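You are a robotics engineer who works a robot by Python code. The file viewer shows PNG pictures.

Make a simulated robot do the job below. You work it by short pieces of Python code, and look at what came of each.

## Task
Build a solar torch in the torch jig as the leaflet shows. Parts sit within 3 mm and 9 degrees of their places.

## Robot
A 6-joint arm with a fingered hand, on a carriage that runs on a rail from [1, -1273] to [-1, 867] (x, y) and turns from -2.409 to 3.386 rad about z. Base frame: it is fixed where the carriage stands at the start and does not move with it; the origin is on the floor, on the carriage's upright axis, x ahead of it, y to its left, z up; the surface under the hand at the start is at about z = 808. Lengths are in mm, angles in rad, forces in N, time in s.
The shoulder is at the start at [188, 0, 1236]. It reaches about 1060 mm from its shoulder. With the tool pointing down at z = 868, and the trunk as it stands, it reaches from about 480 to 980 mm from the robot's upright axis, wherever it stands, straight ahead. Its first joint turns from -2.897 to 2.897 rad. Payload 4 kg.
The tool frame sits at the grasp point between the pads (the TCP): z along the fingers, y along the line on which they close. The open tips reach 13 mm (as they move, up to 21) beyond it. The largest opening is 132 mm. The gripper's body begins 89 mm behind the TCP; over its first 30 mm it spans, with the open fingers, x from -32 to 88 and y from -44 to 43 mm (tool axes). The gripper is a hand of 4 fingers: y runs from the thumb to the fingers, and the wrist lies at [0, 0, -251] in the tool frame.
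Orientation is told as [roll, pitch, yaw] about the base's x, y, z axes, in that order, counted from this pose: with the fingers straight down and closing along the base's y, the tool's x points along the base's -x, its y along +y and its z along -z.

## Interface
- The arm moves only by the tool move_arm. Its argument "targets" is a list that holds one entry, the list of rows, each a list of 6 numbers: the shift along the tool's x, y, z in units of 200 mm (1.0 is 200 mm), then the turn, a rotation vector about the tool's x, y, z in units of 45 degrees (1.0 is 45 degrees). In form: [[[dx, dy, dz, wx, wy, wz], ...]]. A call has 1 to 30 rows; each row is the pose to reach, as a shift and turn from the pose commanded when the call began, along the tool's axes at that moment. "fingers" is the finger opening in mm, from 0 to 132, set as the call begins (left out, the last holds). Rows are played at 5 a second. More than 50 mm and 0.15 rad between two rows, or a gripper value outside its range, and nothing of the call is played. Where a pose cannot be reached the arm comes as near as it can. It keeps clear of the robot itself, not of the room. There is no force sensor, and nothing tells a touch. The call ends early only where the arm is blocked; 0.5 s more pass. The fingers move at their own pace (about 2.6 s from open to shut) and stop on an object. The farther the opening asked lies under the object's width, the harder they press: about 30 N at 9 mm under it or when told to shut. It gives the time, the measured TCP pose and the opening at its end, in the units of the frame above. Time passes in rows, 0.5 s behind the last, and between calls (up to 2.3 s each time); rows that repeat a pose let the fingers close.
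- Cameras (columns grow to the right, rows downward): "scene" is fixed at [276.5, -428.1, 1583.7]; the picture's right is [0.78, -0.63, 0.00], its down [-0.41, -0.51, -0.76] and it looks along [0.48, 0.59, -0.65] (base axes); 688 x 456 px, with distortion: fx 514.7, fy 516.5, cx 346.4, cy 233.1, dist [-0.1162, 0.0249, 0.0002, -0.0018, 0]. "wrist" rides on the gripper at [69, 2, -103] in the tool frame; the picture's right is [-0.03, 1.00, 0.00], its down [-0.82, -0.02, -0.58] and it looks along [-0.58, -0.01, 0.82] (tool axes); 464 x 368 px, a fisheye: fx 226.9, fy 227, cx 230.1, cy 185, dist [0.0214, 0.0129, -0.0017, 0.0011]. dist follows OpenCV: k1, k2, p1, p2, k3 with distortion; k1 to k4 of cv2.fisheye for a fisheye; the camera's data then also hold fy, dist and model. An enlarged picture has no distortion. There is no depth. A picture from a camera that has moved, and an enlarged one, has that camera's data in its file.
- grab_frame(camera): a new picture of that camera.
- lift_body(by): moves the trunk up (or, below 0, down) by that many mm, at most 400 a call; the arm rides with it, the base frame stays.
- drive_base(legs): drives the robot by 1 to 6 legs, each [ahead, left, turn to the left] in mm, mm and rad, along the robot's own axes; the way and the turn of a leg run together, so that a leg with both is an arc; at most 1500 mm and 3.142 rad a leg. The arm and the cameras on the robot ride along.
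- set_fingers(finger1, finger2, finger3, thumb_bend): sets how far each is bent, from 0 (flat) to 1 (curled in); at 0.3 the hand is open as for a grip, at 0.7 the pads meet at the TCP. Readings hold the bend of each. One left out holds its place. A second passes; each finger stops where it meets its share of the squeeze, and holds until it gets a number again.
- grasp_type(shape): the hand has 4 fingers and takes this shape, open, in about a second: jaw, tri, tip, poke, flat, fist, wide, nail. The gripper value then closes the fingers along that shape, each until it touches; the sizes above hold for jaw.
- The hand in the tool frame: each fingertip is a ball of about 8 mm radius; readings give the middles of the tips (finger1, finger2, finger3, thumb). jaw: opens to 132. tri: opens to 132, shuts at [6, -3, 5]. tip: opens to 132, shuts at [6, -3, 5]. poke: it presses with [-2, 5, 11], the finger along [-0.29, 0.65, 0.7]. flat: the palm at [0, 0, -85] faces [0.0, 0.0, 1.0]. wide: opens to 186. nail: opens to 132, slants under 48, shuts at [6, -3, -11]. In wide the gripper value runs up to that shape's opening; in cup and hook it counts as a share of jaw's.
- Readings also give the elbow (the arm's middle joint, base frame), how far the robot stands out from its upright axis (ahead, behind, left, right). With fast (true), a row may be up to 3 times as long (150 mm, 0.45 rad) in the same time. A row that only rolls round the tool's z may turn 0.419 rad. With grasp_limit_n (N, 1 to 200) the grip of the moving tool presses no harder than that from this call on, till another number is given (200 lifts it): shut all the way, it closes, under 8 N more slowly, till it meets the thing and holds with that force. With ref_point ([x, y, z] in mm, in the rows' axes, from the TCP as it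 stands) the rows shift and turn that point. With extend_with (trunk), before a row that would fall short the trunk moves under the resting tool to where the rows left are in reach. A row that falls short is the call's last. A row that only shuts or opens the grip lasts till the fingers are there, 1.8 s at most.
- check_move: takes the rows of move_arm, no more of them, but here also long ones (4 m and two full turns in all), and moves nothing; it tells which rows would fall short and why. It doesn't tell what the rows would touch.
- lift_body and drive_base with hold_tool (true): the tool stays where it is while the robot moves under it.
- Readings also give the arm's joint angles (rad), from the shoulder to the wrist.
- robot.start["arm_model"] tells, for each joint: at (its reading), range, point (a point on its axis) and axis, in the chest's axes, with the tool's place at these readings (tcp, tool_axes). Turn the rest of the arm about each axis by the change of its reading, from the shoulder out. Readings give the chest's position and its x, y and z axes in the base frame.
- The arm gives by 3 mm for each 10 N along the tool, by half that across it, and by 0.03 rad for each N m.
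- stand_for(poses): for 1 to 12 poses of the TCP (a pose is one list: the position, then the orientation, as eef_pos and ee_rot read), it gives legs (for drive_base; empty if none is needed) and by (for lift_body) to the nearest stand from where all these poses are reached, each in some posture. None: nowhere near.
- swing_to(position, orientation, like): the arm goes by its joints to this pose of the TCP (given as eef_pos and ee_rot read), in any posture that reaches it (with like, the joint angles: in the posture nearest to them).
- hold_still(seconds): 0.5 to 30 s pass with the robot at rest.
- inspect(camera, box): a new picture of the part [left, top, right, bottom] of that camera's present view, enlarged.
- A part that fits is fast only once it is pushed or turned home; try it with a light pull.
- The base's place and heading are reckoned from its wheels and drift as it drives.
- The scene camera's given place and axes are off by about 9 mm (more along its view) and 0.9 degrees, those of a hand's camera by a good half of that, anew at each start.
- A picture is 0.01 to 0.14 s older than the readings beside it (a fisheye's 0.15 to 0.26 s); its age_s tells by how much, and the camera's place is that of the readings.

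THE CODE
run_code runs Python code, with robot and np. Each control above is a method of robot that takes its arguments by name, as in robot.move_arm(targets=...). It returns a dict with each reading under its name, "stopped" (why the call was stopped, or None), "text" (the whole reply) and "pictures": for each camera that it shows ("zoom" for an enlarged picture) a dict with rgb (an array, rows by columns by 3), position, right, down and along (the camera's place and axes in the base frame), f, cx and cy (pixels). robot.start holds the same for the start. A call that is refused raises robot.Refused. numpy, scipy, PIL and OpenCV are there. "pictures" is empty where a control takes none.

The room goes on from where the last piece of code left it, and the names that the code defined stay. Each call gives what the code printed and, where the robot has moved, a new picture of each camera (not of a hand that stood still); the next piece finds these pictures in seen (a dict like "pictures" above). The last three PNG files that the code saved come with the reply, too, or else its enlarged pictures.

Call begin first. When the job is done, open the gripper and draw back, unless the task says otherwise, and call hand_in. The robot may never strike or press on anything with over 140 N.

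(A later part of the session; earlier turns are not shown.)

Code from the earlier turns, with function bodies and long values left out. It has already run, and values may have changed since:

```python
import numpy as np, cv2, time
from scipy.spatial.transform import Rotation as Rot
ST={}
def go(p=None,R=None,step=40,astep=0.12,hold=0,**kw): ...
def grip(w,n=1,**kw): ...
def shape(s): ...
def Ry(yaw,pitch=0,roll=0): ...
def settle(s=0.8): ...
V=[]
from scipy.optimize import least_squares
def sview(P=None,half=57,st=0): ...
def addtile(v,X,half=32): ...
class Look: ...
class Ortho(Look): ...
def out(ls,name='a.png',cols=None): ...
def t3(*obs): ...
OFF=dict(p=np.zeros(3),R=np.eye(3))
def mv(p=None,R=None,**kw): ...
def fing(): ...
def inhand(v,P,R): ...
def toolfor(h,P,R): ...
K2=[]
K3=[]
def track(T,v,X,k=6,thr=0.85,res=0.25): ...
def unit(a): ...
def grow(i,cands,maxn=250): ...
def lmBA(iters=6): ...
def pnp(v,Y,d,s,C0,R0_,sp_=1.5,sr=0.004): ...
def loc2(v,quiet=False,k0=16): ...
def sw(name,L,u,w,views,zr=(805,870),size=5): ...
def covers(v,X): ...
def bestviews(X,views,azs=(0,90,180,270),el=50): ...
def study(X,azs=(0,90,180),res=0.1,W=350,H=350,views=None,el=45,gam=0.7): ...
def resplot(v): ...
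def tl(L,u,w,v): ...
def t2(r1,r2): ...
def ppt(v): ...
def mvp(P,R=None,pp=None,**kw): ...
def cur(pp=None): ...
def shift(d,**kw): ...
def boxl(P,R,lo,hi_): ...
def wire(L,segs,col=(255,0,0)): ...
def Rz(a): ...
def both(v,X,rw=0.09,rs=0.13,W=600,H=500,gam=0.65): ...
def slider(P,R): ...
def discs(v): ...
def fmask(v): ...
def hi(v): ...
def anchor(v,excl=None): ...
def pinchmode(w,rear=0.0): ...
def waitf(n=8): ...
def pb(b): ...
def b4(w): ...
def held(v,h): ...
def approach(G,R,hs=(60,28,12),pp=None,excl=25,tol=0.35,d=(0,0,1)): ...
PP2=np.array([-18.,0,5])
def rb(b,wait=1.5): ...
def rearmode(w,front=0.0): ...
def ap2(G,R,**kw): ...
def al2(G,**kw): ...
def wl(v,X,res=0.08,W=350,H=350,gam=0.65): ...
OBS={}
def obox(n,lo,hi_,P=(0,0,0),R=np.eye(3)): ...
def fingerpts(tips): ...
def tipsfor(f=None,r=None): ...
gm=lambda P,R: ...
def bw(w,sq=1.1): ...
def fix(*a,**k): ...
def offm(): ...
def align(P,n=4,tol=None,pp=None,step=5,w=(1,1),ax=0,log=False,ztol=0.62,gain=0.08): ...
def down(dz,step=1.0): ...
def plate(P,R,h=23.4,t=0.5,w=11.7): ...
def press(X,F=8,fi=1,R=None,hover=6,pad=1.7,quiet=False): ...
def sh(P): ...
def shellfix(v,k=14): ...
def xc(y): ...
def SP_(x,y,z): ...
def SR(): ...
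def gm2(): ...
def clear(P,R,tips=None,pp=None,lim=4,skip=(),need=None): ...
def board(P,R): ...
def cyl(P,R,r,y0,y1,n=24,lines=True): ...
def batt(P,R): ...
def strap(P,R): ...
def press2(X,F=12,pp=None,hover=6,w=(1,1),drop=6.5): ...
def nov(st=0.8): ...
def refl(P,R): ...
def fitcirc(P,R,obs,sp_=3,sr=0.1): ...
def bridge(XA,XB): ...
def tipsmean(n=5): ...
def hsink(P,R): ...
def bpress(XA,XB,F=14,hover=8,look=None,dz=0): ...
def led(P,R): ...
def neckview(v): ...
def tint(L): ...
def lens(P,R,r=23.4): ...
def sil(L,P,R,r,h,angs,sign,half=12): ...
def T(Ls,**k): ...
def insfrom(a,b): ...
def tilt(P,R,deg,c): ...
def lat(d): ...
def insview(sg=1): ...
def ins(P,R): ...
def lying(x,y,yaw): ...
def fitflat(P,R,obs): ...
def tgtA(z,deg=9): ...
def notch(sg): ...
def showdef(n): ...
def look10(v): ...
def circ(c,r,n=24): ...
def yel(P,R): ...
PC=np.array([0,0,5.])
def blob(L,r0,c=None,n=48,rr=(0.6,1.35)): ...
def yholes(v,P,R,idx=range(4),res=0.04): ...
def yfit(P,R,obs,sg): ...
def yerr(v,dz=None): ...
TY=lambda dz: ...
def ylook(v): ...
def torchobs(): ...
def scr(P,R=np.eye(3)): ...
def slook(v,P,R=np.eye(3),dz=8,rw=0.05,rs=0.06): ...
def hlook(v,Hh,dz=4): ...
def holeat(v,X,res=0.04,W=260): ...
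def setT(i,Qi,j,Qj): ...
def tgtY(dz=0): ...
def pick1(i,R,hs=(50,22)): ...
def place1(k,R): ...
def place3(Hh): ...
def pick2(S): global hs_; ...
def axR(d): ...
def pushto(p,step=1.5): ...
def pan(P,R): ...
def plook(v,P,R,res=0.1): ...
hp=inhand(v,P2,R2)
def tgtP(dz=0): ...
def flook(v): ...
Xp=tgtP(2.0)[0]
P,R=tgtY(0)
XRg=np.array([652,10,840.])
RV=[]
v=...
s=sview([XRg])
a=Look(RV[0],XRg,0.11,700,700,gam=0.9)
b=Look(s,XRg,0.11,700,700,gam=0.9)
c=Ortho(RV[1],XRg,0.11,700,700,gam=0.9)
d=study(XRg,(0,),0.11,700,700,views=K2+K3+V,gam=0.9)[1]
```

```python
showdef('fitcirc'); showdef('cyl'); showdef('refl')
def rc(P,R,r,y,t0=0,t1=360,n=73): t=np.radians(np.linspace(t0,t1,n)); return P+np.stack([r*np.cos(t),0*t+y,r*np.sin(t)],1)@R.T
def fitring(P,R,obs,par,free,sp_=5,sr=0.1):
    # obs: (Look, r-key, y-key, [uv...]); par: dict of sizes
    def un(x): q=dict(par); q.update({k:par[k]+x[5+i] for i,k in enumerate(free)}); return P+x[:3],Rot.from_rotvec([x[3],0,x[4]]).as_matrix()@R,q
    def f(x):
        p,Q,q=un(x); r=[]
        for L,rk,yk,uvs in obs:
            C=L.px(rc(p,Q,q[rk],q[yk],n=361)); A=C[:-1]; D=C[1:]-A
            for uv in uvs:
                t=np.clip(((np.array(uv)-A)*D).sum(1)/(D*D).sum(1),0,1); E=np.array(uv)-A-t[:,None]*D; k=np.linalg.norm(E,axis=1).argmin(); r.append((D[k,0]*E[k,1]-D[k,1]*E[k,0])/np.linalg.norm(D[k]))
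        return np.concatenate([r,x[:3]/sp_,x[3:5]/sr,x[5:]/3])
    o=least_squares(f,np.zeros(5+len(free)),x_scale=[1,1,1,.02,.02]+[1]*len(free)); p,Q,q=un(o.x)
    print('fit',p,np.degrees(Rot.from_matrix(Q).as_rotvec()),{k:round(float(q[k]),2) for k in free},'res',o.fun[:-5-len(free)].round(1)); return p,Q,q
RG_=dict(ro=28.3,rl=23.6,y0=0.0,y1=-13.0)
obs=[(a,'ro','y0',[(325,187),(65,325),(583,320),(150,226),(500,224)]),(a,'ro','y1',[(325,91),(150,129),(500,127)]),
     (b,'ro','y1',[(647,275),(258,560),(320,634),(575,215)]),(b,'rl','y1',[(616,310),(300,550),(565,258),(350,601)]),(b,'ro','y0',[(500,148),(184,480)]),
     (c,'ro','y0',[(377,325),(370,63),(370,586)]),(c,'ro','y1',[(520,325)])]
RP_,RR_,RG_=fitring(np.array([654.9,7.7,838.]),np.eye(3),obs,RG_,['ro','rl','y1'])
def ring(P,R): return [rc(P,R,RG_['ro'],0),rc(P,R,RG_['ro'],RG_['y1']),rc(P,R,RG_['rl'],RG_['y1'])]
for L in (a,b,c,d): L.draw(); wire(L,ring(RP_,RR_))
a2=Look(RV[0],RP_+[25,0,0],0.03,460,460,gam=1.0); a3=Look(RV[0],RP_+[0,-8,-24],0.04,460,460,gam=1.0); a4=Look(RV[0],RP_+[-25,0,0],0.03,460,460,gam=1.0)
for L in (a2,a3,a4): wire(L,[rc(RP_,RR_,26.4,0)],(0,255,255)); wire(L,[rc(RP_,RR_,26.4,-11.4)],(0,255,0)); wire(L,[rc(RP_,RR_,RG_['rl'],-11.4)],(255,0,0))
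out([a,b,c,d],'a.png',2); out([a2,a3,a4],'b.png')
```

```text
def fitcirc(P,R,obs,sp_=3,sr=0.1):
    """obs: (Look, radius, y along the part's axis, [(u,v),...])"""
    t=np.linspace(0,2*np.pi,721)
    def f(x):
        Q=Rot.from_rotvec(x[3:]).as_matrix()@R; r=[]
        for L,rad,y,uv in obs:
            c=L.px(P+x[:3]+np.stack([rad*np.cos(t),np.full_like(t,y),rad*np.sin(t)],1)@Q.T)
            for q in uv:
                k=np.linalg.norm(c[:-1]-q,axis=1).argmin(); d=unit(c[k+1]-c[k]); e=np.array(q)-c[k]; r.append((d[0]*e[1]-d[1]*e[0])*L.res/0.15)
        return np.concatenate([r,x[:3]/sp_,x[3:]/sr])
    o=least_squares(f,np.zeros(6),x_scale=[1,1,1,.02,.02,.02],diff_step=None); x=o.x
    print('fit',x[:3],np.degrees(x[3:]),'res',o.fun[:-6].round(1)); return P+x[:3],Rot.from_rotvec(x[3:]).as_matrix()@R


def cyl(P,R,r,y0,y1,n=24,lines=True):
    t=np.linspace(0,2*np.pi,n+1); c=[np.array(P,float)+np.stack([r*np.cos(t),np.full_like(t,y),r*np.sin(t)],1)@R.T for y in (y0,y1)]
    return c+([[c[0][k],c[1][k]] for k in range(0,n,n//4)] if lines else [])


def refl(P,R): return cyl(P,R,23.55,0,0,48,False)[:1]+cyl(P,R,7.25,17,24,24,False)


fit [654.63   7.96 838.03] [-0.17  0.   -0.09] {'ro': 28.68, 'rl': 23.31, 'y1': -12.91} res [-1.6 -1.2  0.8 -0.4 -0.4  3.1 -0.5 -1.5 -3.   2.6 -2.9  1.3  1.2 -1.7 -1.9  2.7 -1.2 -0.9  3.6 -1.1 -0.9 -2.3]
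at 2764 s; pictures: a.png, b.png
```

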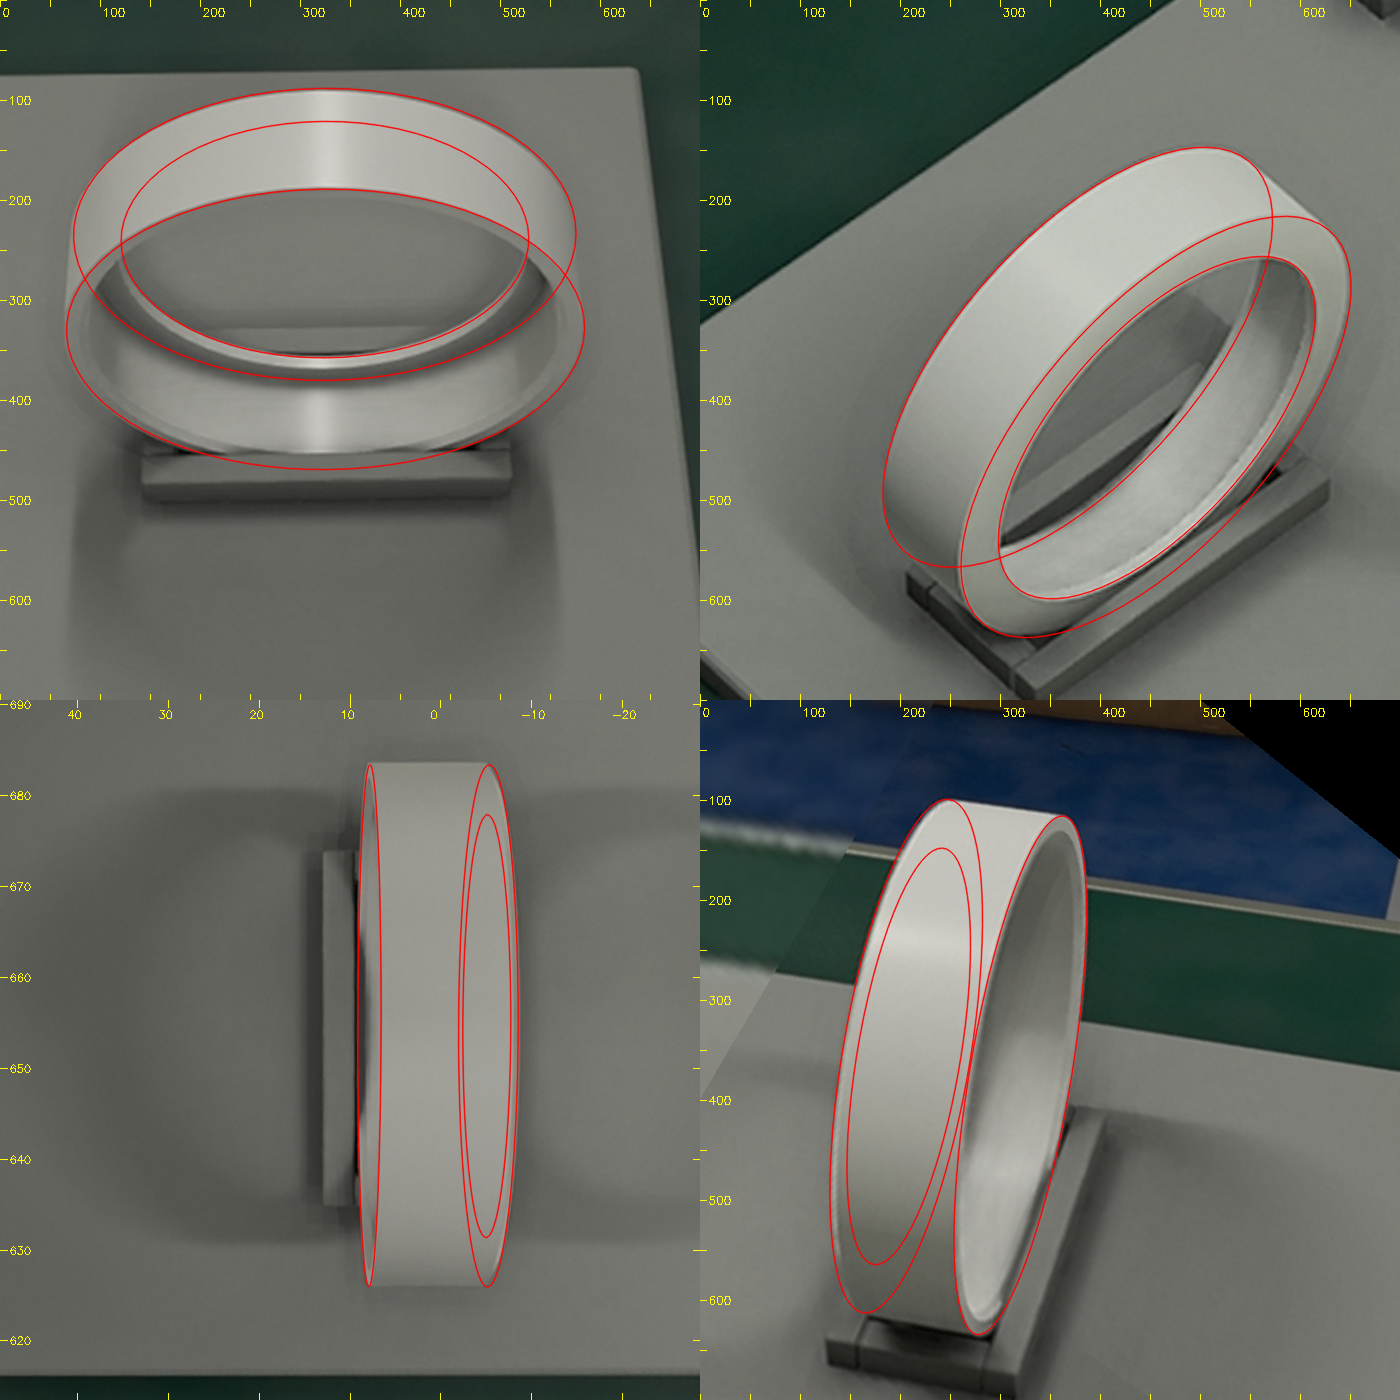

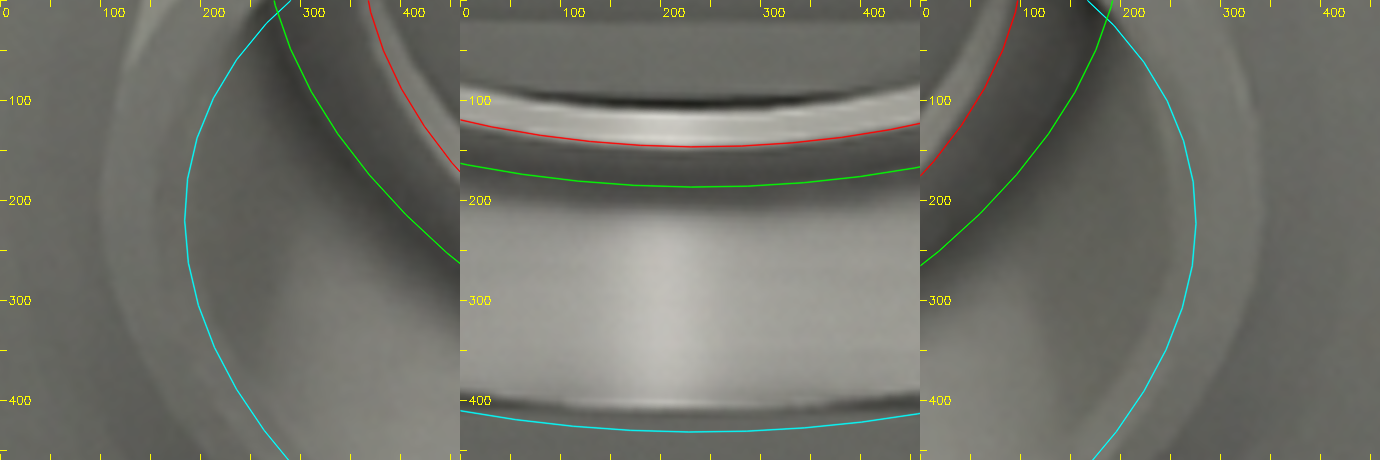

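```python
XN=np.array([671,161,845.]); NV=[]
mv([671,88,925],Ry(-90),step=30); v=fix(); addtile(v,XN,48); NV.append(v)
mv([690,120,930],Ry(-170),step=30,astep=0.14); mv([700,95,905],Ry(-235),step=30,astep=0.14); v=fix(); addtile(v,XN,56); NV.append(v)
mv([700,60,950],Ry(-170),step=30,astep=0.14); mv([655,25,950],Ry(-90),step=30,astep=0.14); s=sview([XN])
a=Ortho(NV[0],XN,0.1,700,700,gam=0.8); b=Look(s,XN,0.1,700,700,gam=0.7); c=Look(NV[1],XN,0.1,700,700,gam=0.7)
out([a,b,c],'a.png',2)
```

```text
loc 99/413 med 0.00052 sd 0.10 tool [671.54  86.67 925.84] [  0.09  -0.03 -90.32] -cmd [-0.26  0.03 -0.08]
loc 70/468 med 0.00082 sd 0.06 tool [699.54  94.99 904.58] [  0.08   0.1  125.2 ] -cmd [-0.72  0.02 -0.5 ]
at 2775 s; pictures: scene, wrist, a.png
```

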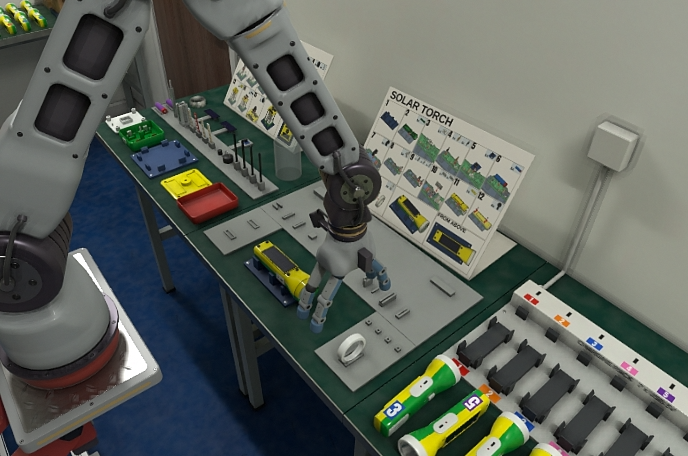

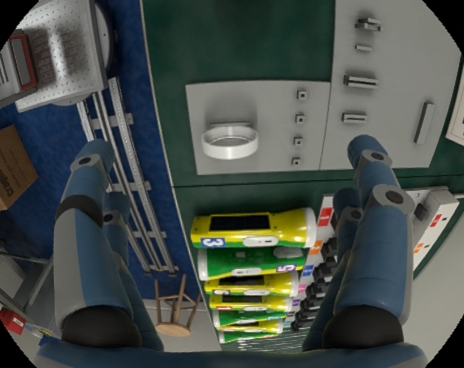

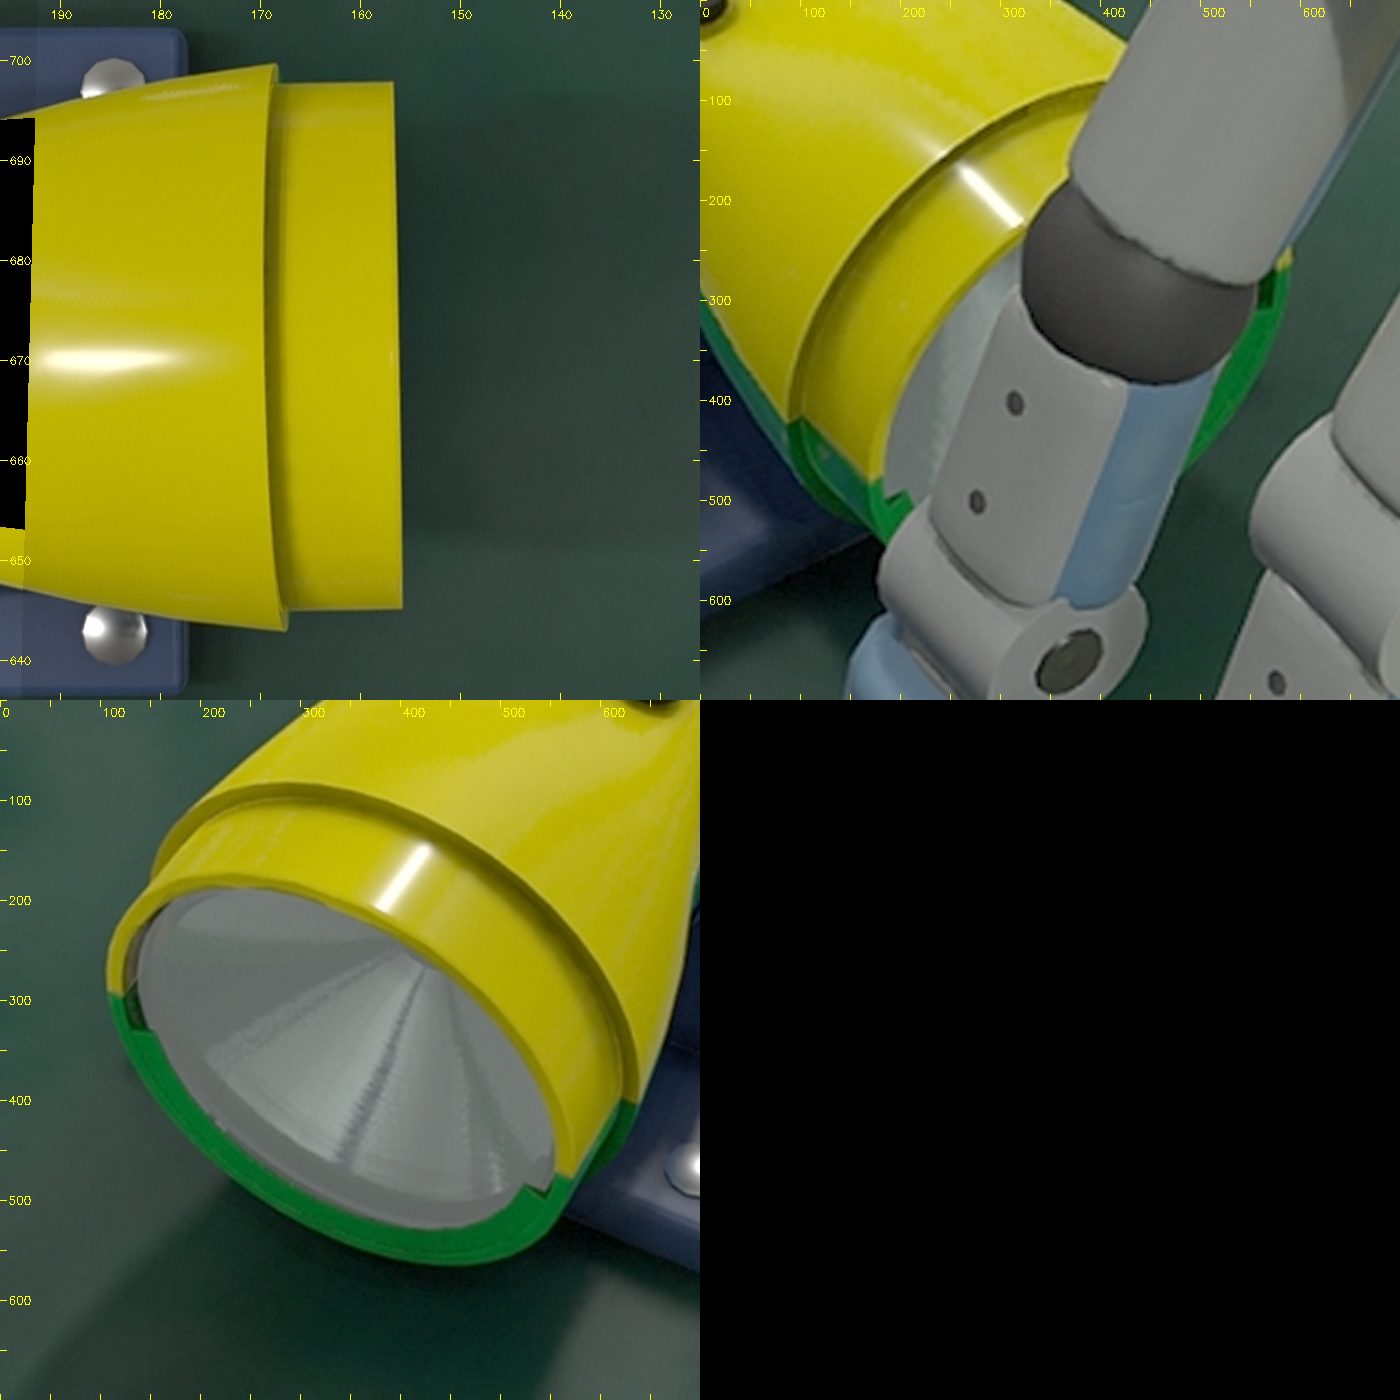

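```python
print(t3((b,169,483),(c,108,293),(a,402,607))); print(t3((b,591,264),(c,573,478),(a,393,84)))
obs=[(a,'rn','y0',[(393,83),(402,608),(398,350)]),(a,'rs','ys',[(277,64),(288,631),(264,330)]),(c,'rn','y0',[(107,275),(460,566),(573,478),(230,174),(300,521)]),(c,'rs','ys',[(290,83),(638,400)]),(b,'rn','y0',[(169,483),(591,264)]),(b,'rs','ys',[(88,420),(300,108)])]
NP_,NR_,NK=fitring(np.array([671.3,156.2,845.]),Rz(0.9),obs,dict(rn=26.05,y0=0.,rs=28.,ys=11.6),['rn','rs','ys'],sr=0.01)
def neck(P,R): return [rc(P,R,NK['rn'],0),rc(P,R,NK['rs'],NK['ys'])]
for L in (a,b,c): L.draw(); wire(L,neck(NP_,NR_))
out([a,b,c],'a.png',2)
```

```text
(array([645.6 , 155.72, 845.34]), array([0.19, 0.24, 0.3 ]))
(array([697.53, 156.66, 845.48]), array([0.06, 0.07, 0.04]))
fit [671.62 156.14 845.54] [-0.2   0.    1.13] {'rn': 25.92, 'rs': 27.98, 'ys': 11.4} res [ 0.1  1.4 -0.1 -0.6  1.7 -1.6 -0.8  1.7  0.4 -1.6 -0.4 -2.6 -1.9  0.6  0.2 -1.5  6.5]
at 2775 s; pictures: a.png
```

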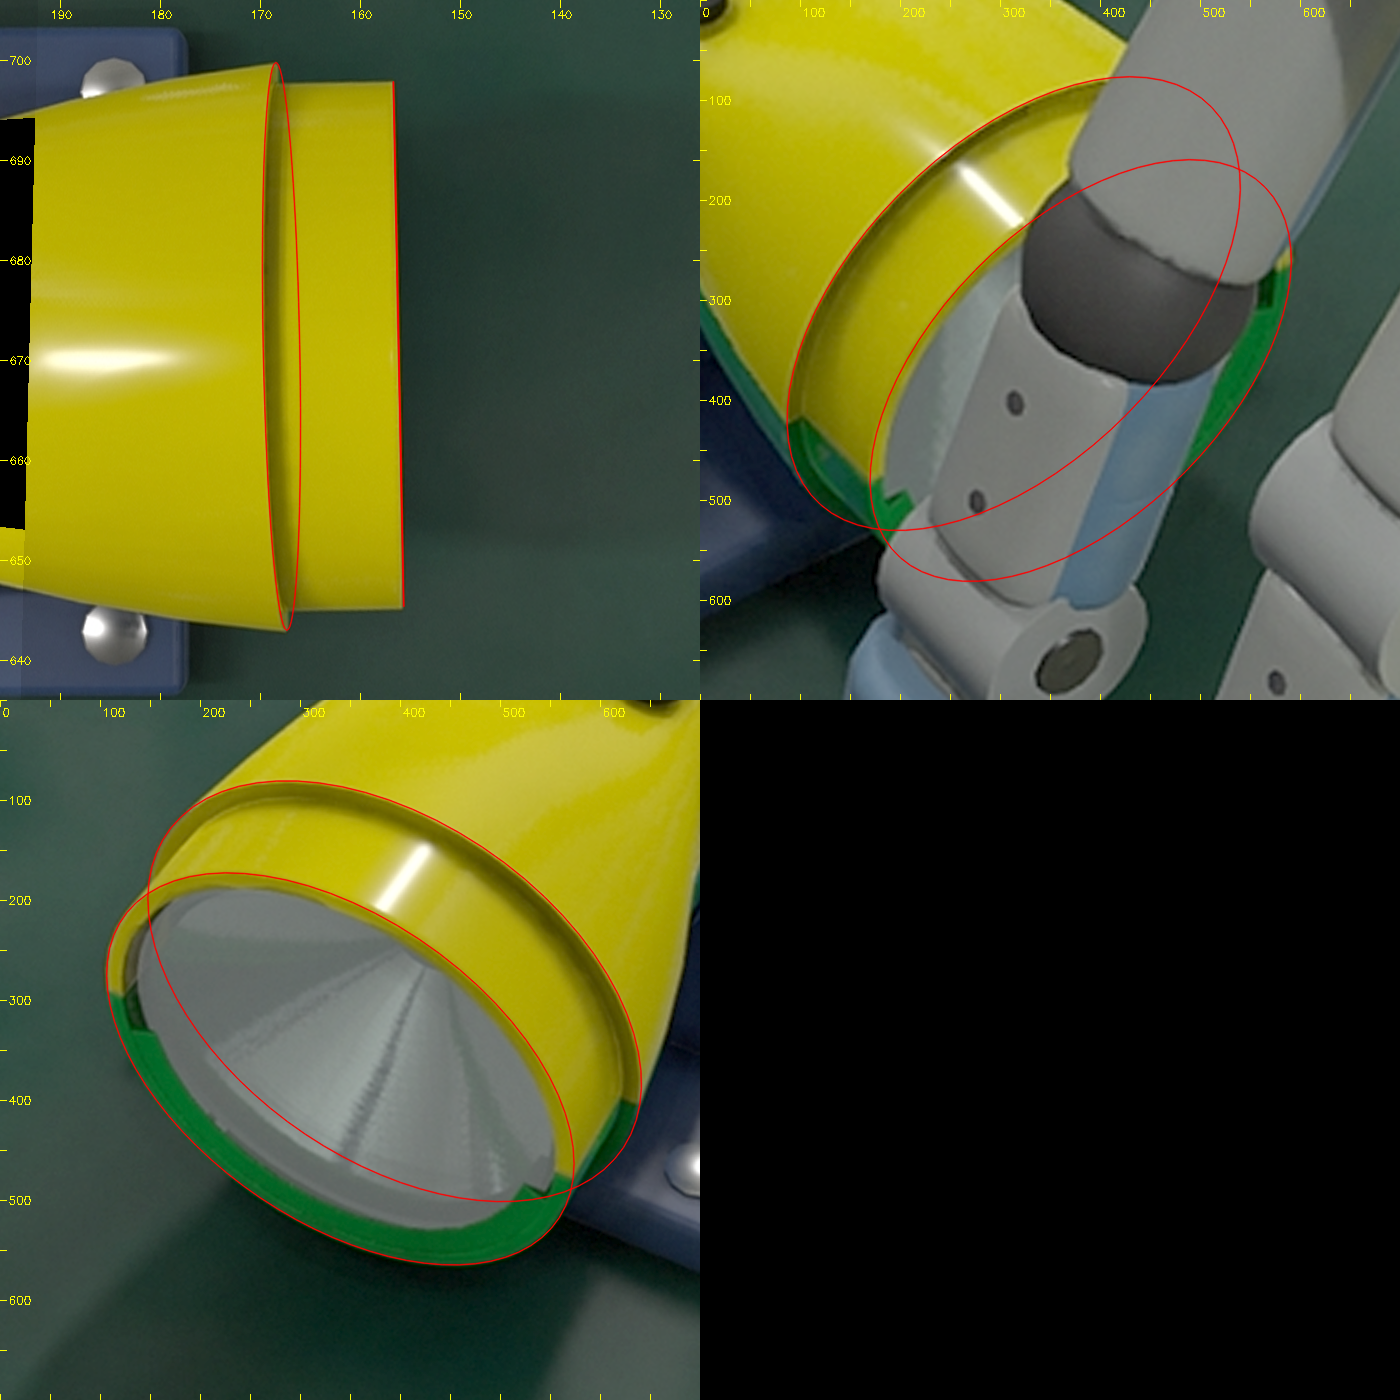

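```python
NP_=np.array([671.55,156.15,845.42]); NR_=Rz(1.05); RP_=np.array([654.75,7.9,838.1]); RR_=np.eye(3)
rearmode(68,front=0.3); G=RP_+[0,-6.6,-1.2]; RG=Ry(-90); clear(G,RG,pp=PP2,lim=8,skip=('ring',))
v=ap2(G,RG,hs=(60,35,14),excl=45); v=al2(G,n=3,step=5,w=(1,1.3))
def rlook(v,P,R,extra=None,res=0.11):
    X=P+R@np.array([0,-4,0.]); a,b=both(v,X,rw=res,rs=res,W=700,H=650,gam=0.85)
    for L in (a,b):
        wire(L,ring(P,R))
        if extra: wire(L,extra,(0,255,255))
    return [a,b]
fing(); out(rlook(v,RP_,RR_))
```

```text
tips [[18.3, 74.9, 4.4], [-17.8, 41.8, 4.9], [-18.8, -42.0, 4.9], [19.5, -76.2, 5.2]] bend [0.29, 0.49, 0.49, 0.31] open 136.0
clear: ok
align n 82 err [ 0.49 -0.21  1.  ] rpy [  0.12   0.11 -89.85]
align n 58 err [-0.11  0.38  0.07] rpy [  0.08   0.09 -89.86]
align n 49 err [ 0.25  0.07 -0.33] rpy [  0.06   0.13 -89.87]
tips [[18.3, 74.9, 4.4], [-17.8, 41.8, 4.9], [-18.8, -42.0, 4.9], [19.5, -76.2, 5.2]] bend [0.29, 0.49, 0.49, 0.31] open 136.0
at 2799 s; pictures: scene, wrist, a.png
```

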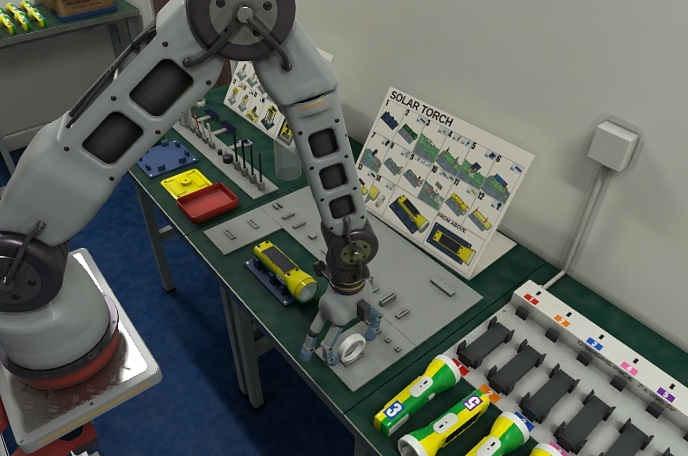

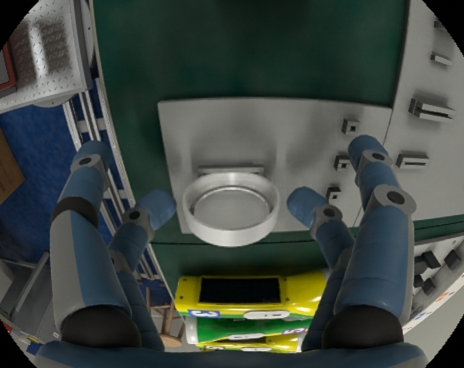

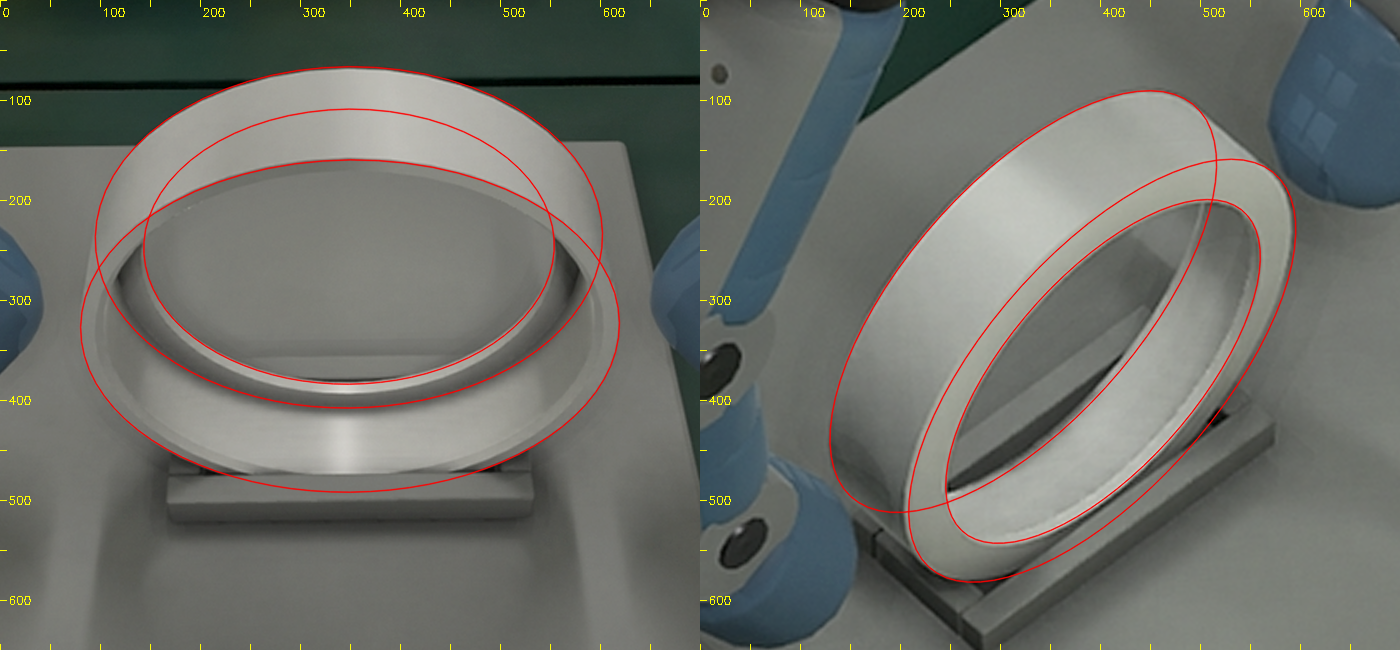

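```python
for b_ in (0.51,0.522,0.534,0.544): rb(b_,0.7)
v=fix(); hr=inhand(v,RP_,RR_); A=rlook(v,RP_,RR_)
shift([0,0,3],step=1.5); settle(2); v=fix(); B=rlook(v,*held(v,hr)); out(A+B,'a.png',2); print(hr[0])
```

```text
tips [[18.3, 74.9, 4.4], [-17.5, 39.4, 5.2], [-17.7, -39.8, 4.5], [18.6, -77.5, 3.7]] bend [0.29, 0.51, 0.51, 0.3] open 137.0
tips [[18.3, 74.9, 4.4], [-18.3, 38.7, 4.8], [-17.9, -38.1, 5.0], [18.6, -77.5, 3.7]] bend [0.29, 0.52, 0.52, 0.3] open 137.4
tips [[18.3, 74.9, 4.4], [-18.0, 36.3, 5.7], [-18.1, -37.6, 5.0], [18.6, -77.5, 3.7]] bend [0.29, 0.53, 0.53, 0.3] open 137.4
tips [[18.3, 74.9, 4.4], [-18.4, 35.9, 5.2], [-18.1, -34.3, 5.8], [18.6, -77.5, 3.7]] bend [0.29, 0.54, 0.54, 0.3] open 137.4
loc 50/145 med 0.00061 sd 0.05 tool [654.98  19.33 841.64] [  0.06   0.13 -89.87] -cmd [0.17 0.83 0.1 ]
loc 50/160 med 0.00066 sd 0.06 tool [655.11  19.25 844.88] [ -0.05   0.23 -89.87] -cmd [0.3  0.74 0.34]
[-11.44  -0.26   3.51]
at 2810 s; pictures: scene, wrist, a.png
```

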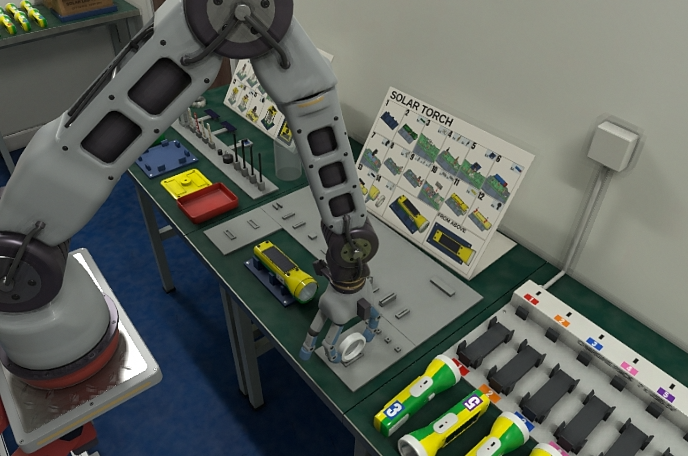

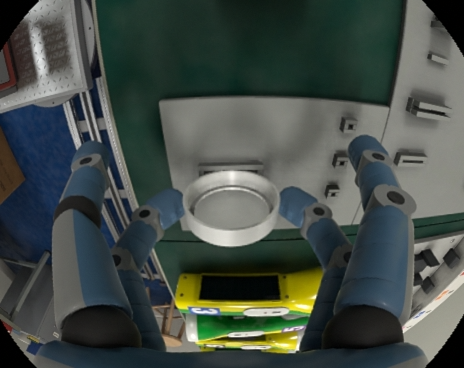

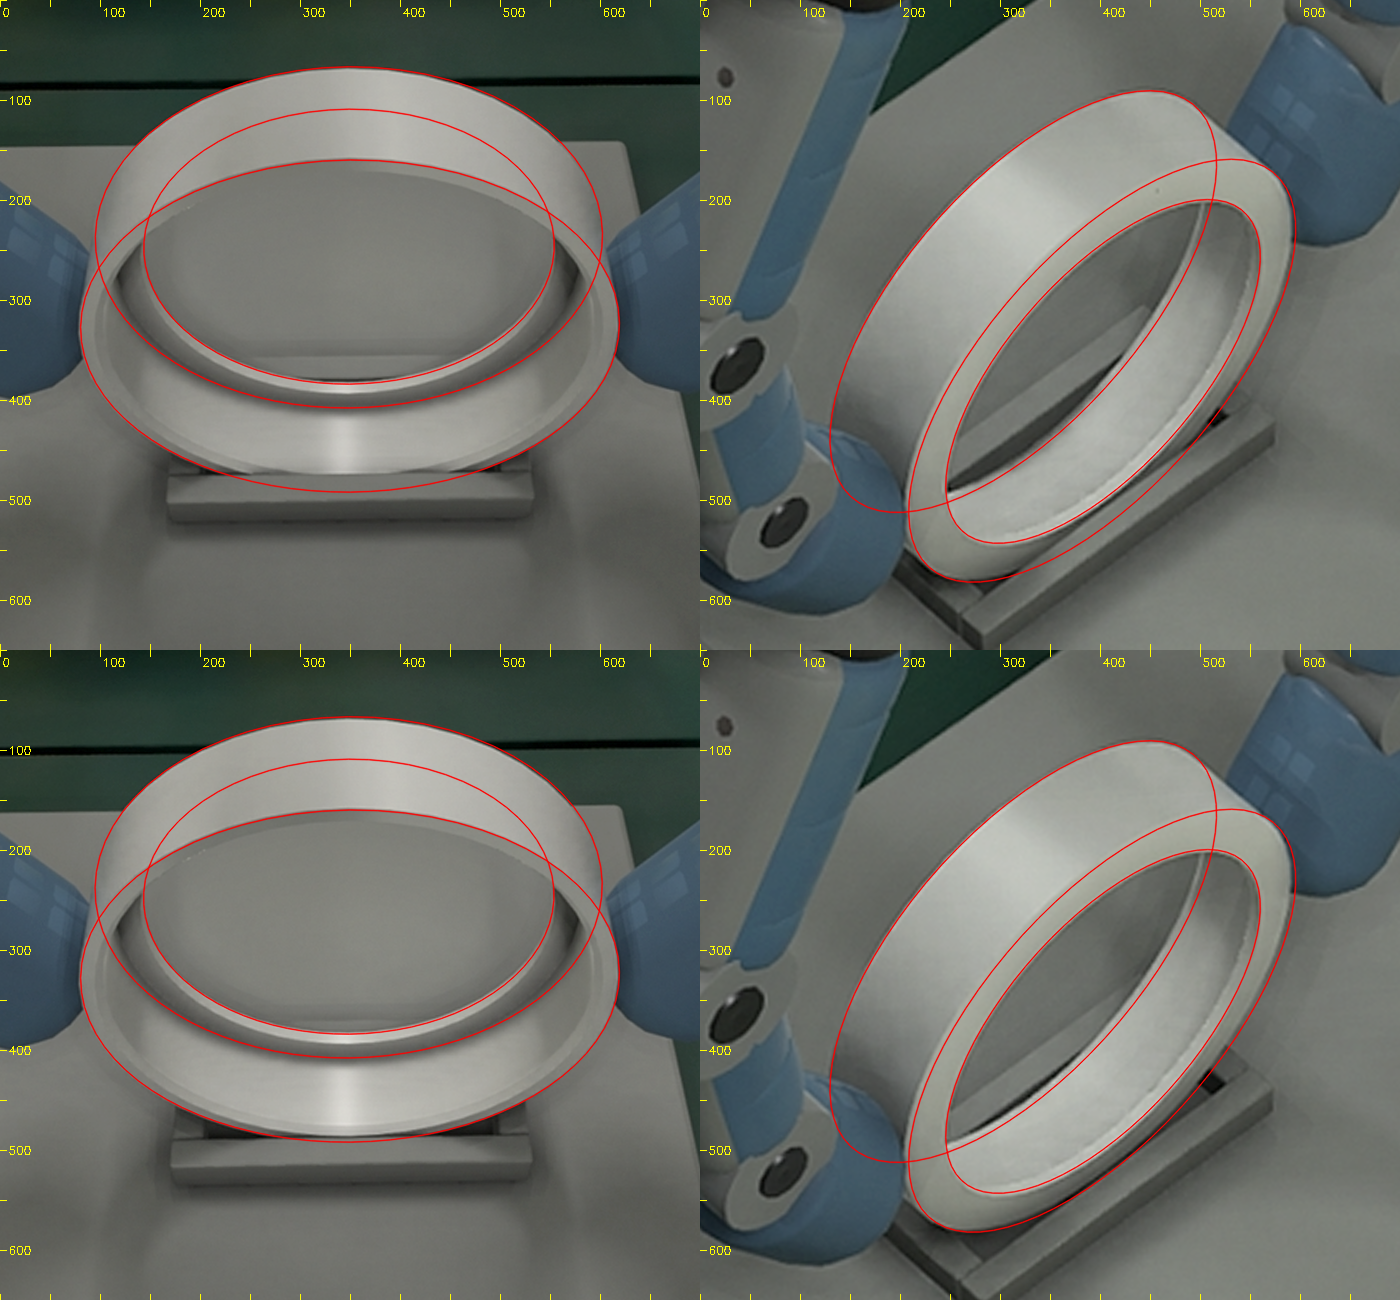

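```python
OBS.pop('ring'); shift([0,0,14],step=5)
def tgtR(d): return NP_+NR_@np.array([0,d,0.]),NR_
def rerr(v): P,R=held(v,hr); print('ring-neck',NR_.T@(P-NP_),np.degrees(Rot.from_matrix(R@NR_.T).as_rotvec()),'off',OFF['p'])
p,R=toolfor(hr,*tgtR(11.4)); clear(p,R,lim=8)
p,R=toolfor(hr,*tgtR(-25)); mv(p+[0,0,10],R,step=15); v=fix(); p,R=toolfor(hr,*tgtR(-14)); mv(p,R,step=5); v=fix(); rerr(v)
v=align(tgtR(-8)[0],pp=hr[0],n=3,step=3,w=(2,0.5),ztol=0.52); rerr(v); A=rlook(v,*held(v,hr),extra=neck(NP_,NR_),res=0.12); out(A)
```

```text
clear: ['t_head-f3tip -2.4']
loc 53/333 med 0.00044 sd 0.13 tool [671.7  141.29 858.17] [  0.59  -0.16 -88.88] -cmd [-0.03 -0.56 -0.45]
loc 40/305 med 0.00041 sd 0.08 tool [672.41 153.84 849.86] [  0.08   0.21 -88.88] -cmd [ 0.55 -0.31  0.45]
ring-neck [  0.57 -13.75   0.88] [ 0.08 -0.01 -0.06] off [ 0.55 -0.31  0.45]
align n 28 err [ 0.24 -0.19  0.13] rpy [ -0.03   0.15 -88.9 ]
ring-neck [ 0.23 -8.19  0.13] [ 0.02  0.09 -0.08] off [ 0.41 -0.51  0.24]
at 2818 s; pictures: scene, wrist, a.png
```

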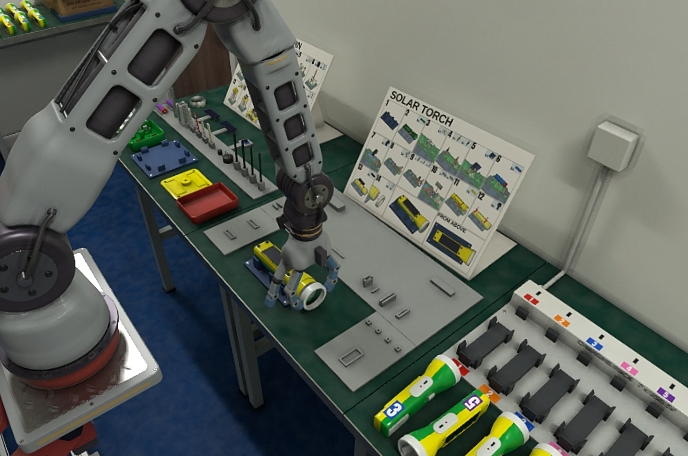

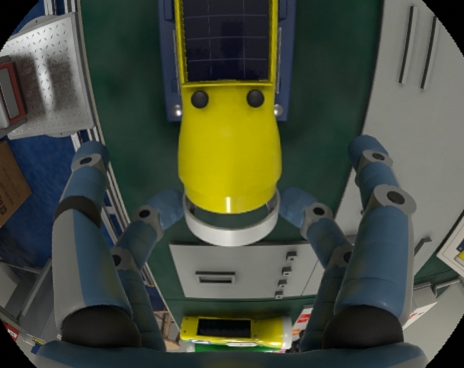

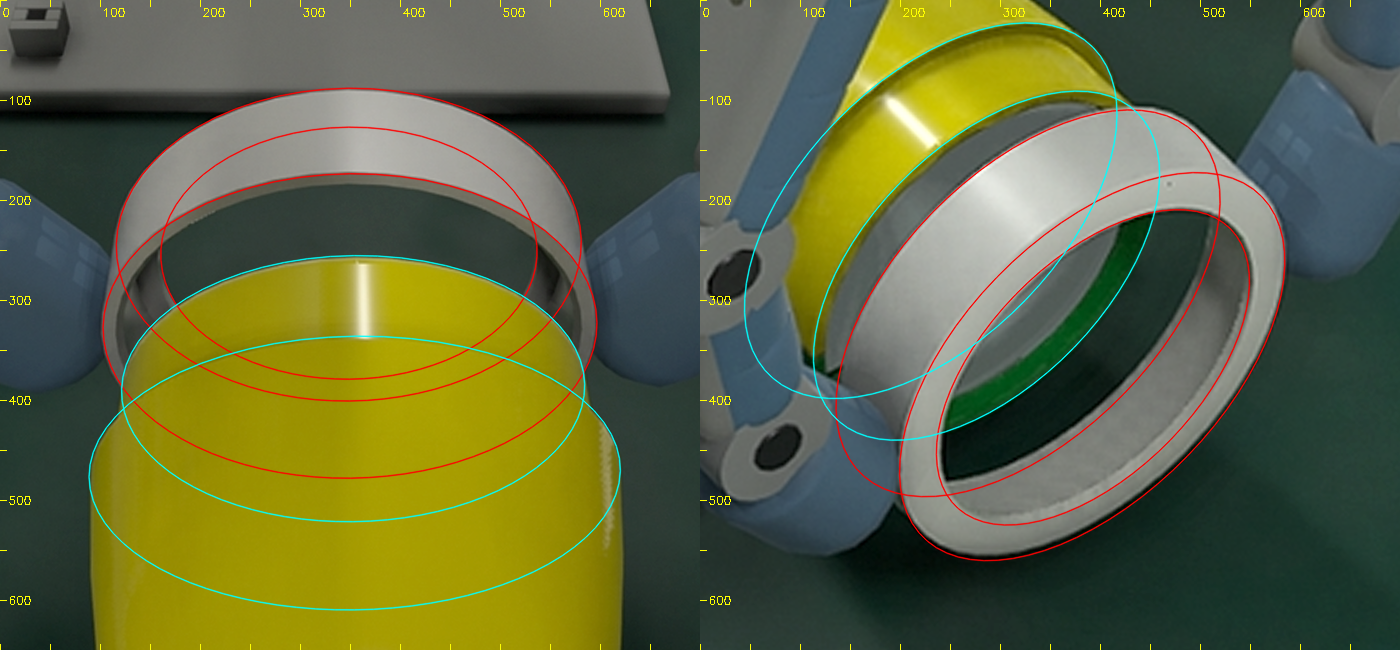

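```python
v=align(tgtR(-2.2)[0],pp=hr[0],n=3,step=2,w=(2,0.5),ztol=0.7); rerr(v)
def rlook2(v):
    P,R=held(v,hr); Ls=[]; X=NP_+[0,-1,0]; addtile(v,X+[0,0,15],60); s=sview([X])
    for d in ([26,0,4],[0,0,26],[-26,0,4]): Ls.append(Look(v,X+d,0.04,450,450,gam=0.85))
    for d in ([14,0,22],[-14,0,22],[10,0,-22]): Ls.append(Look(s,X+d,0.05,450,450,gam=0.85))
    for L in Ls: wire(L,ring(P,R)); wire(L,neck(NP_,NR_),(0,255,255))
    out(Ls,'a.png',3); return Ls
Ls=rlook2(v)
```

```text
align n 26 err [-0.1  -0.92  0.16] rpy [ -0.08   0.18 -88.9 ]
ring-neck [-0.11 -3.12  0.16] [ 0.05  0.14 -0.08] off [ 0.08 -0.36 -0.09]
at 2821 s; pictures: scene, wrist, a.png
```

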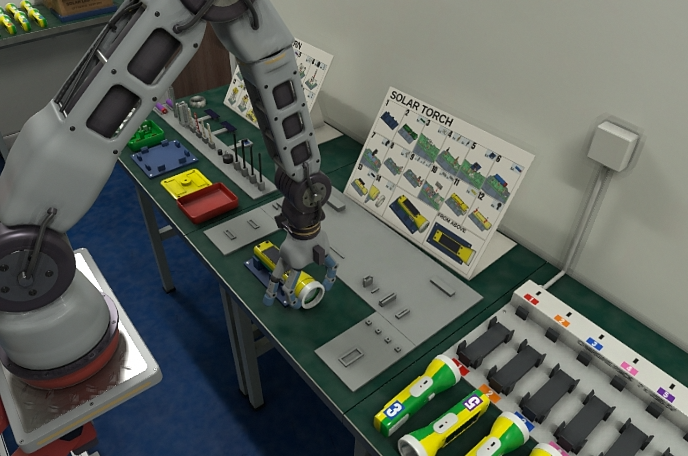

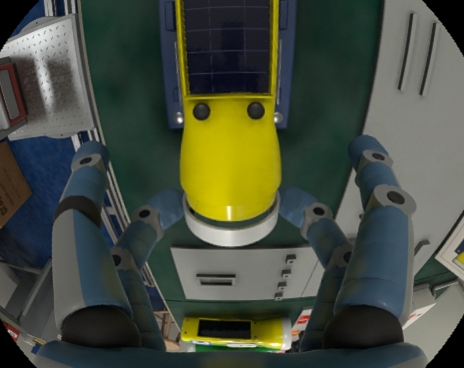

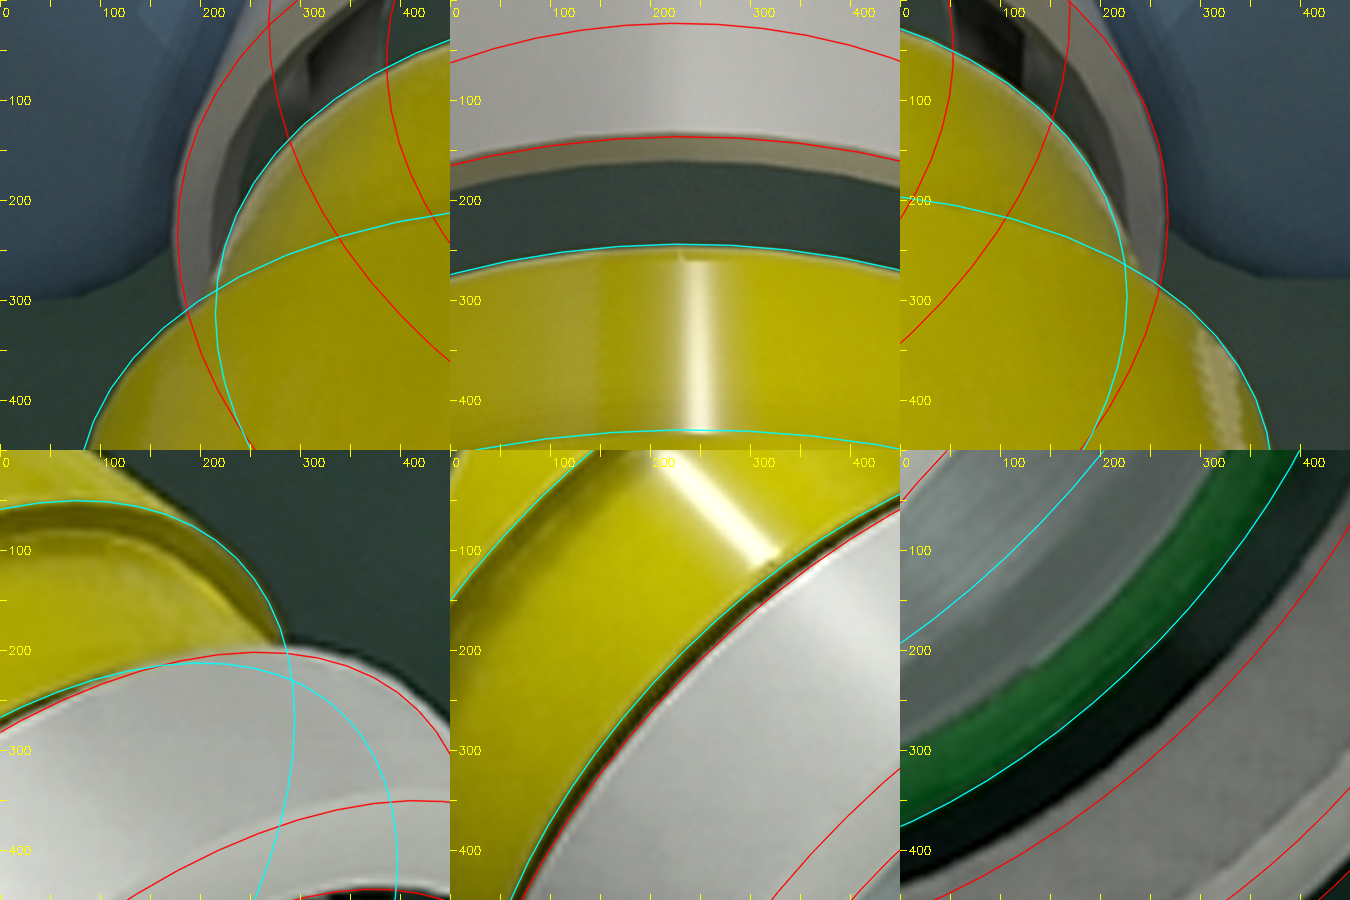

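```python
for d in (0.3,3.5):
    v=align(tgtR(d)[0]-[0,0,0.1],pp=hr[0],n=1,step=1,w=(2,0.7),ztol=0.9); rerr(v)
A=rlook(v,*held(v,hr),extra=neck(NP_,NR_),res=0.12); out(A)
```

```text
align n 19 err [0.35 0.52 0.44] rpy [ -0.22   0.13 -88.96]
ring-neck [0.36 0.81 0.34] [-0.01  0.29 -0.14] off [0.19 0.03 0.17]
align n 19 err [-0.02  0.07  1.31] rpy [ -0.2    0.14 -89.01]
ring-neck [-0.02  3.58  1.21] [ 0.    0.26 -0.19] off [-0.01 -0.37  0.88]
at 2824 s; pictures: scene, wrist, a.png
```

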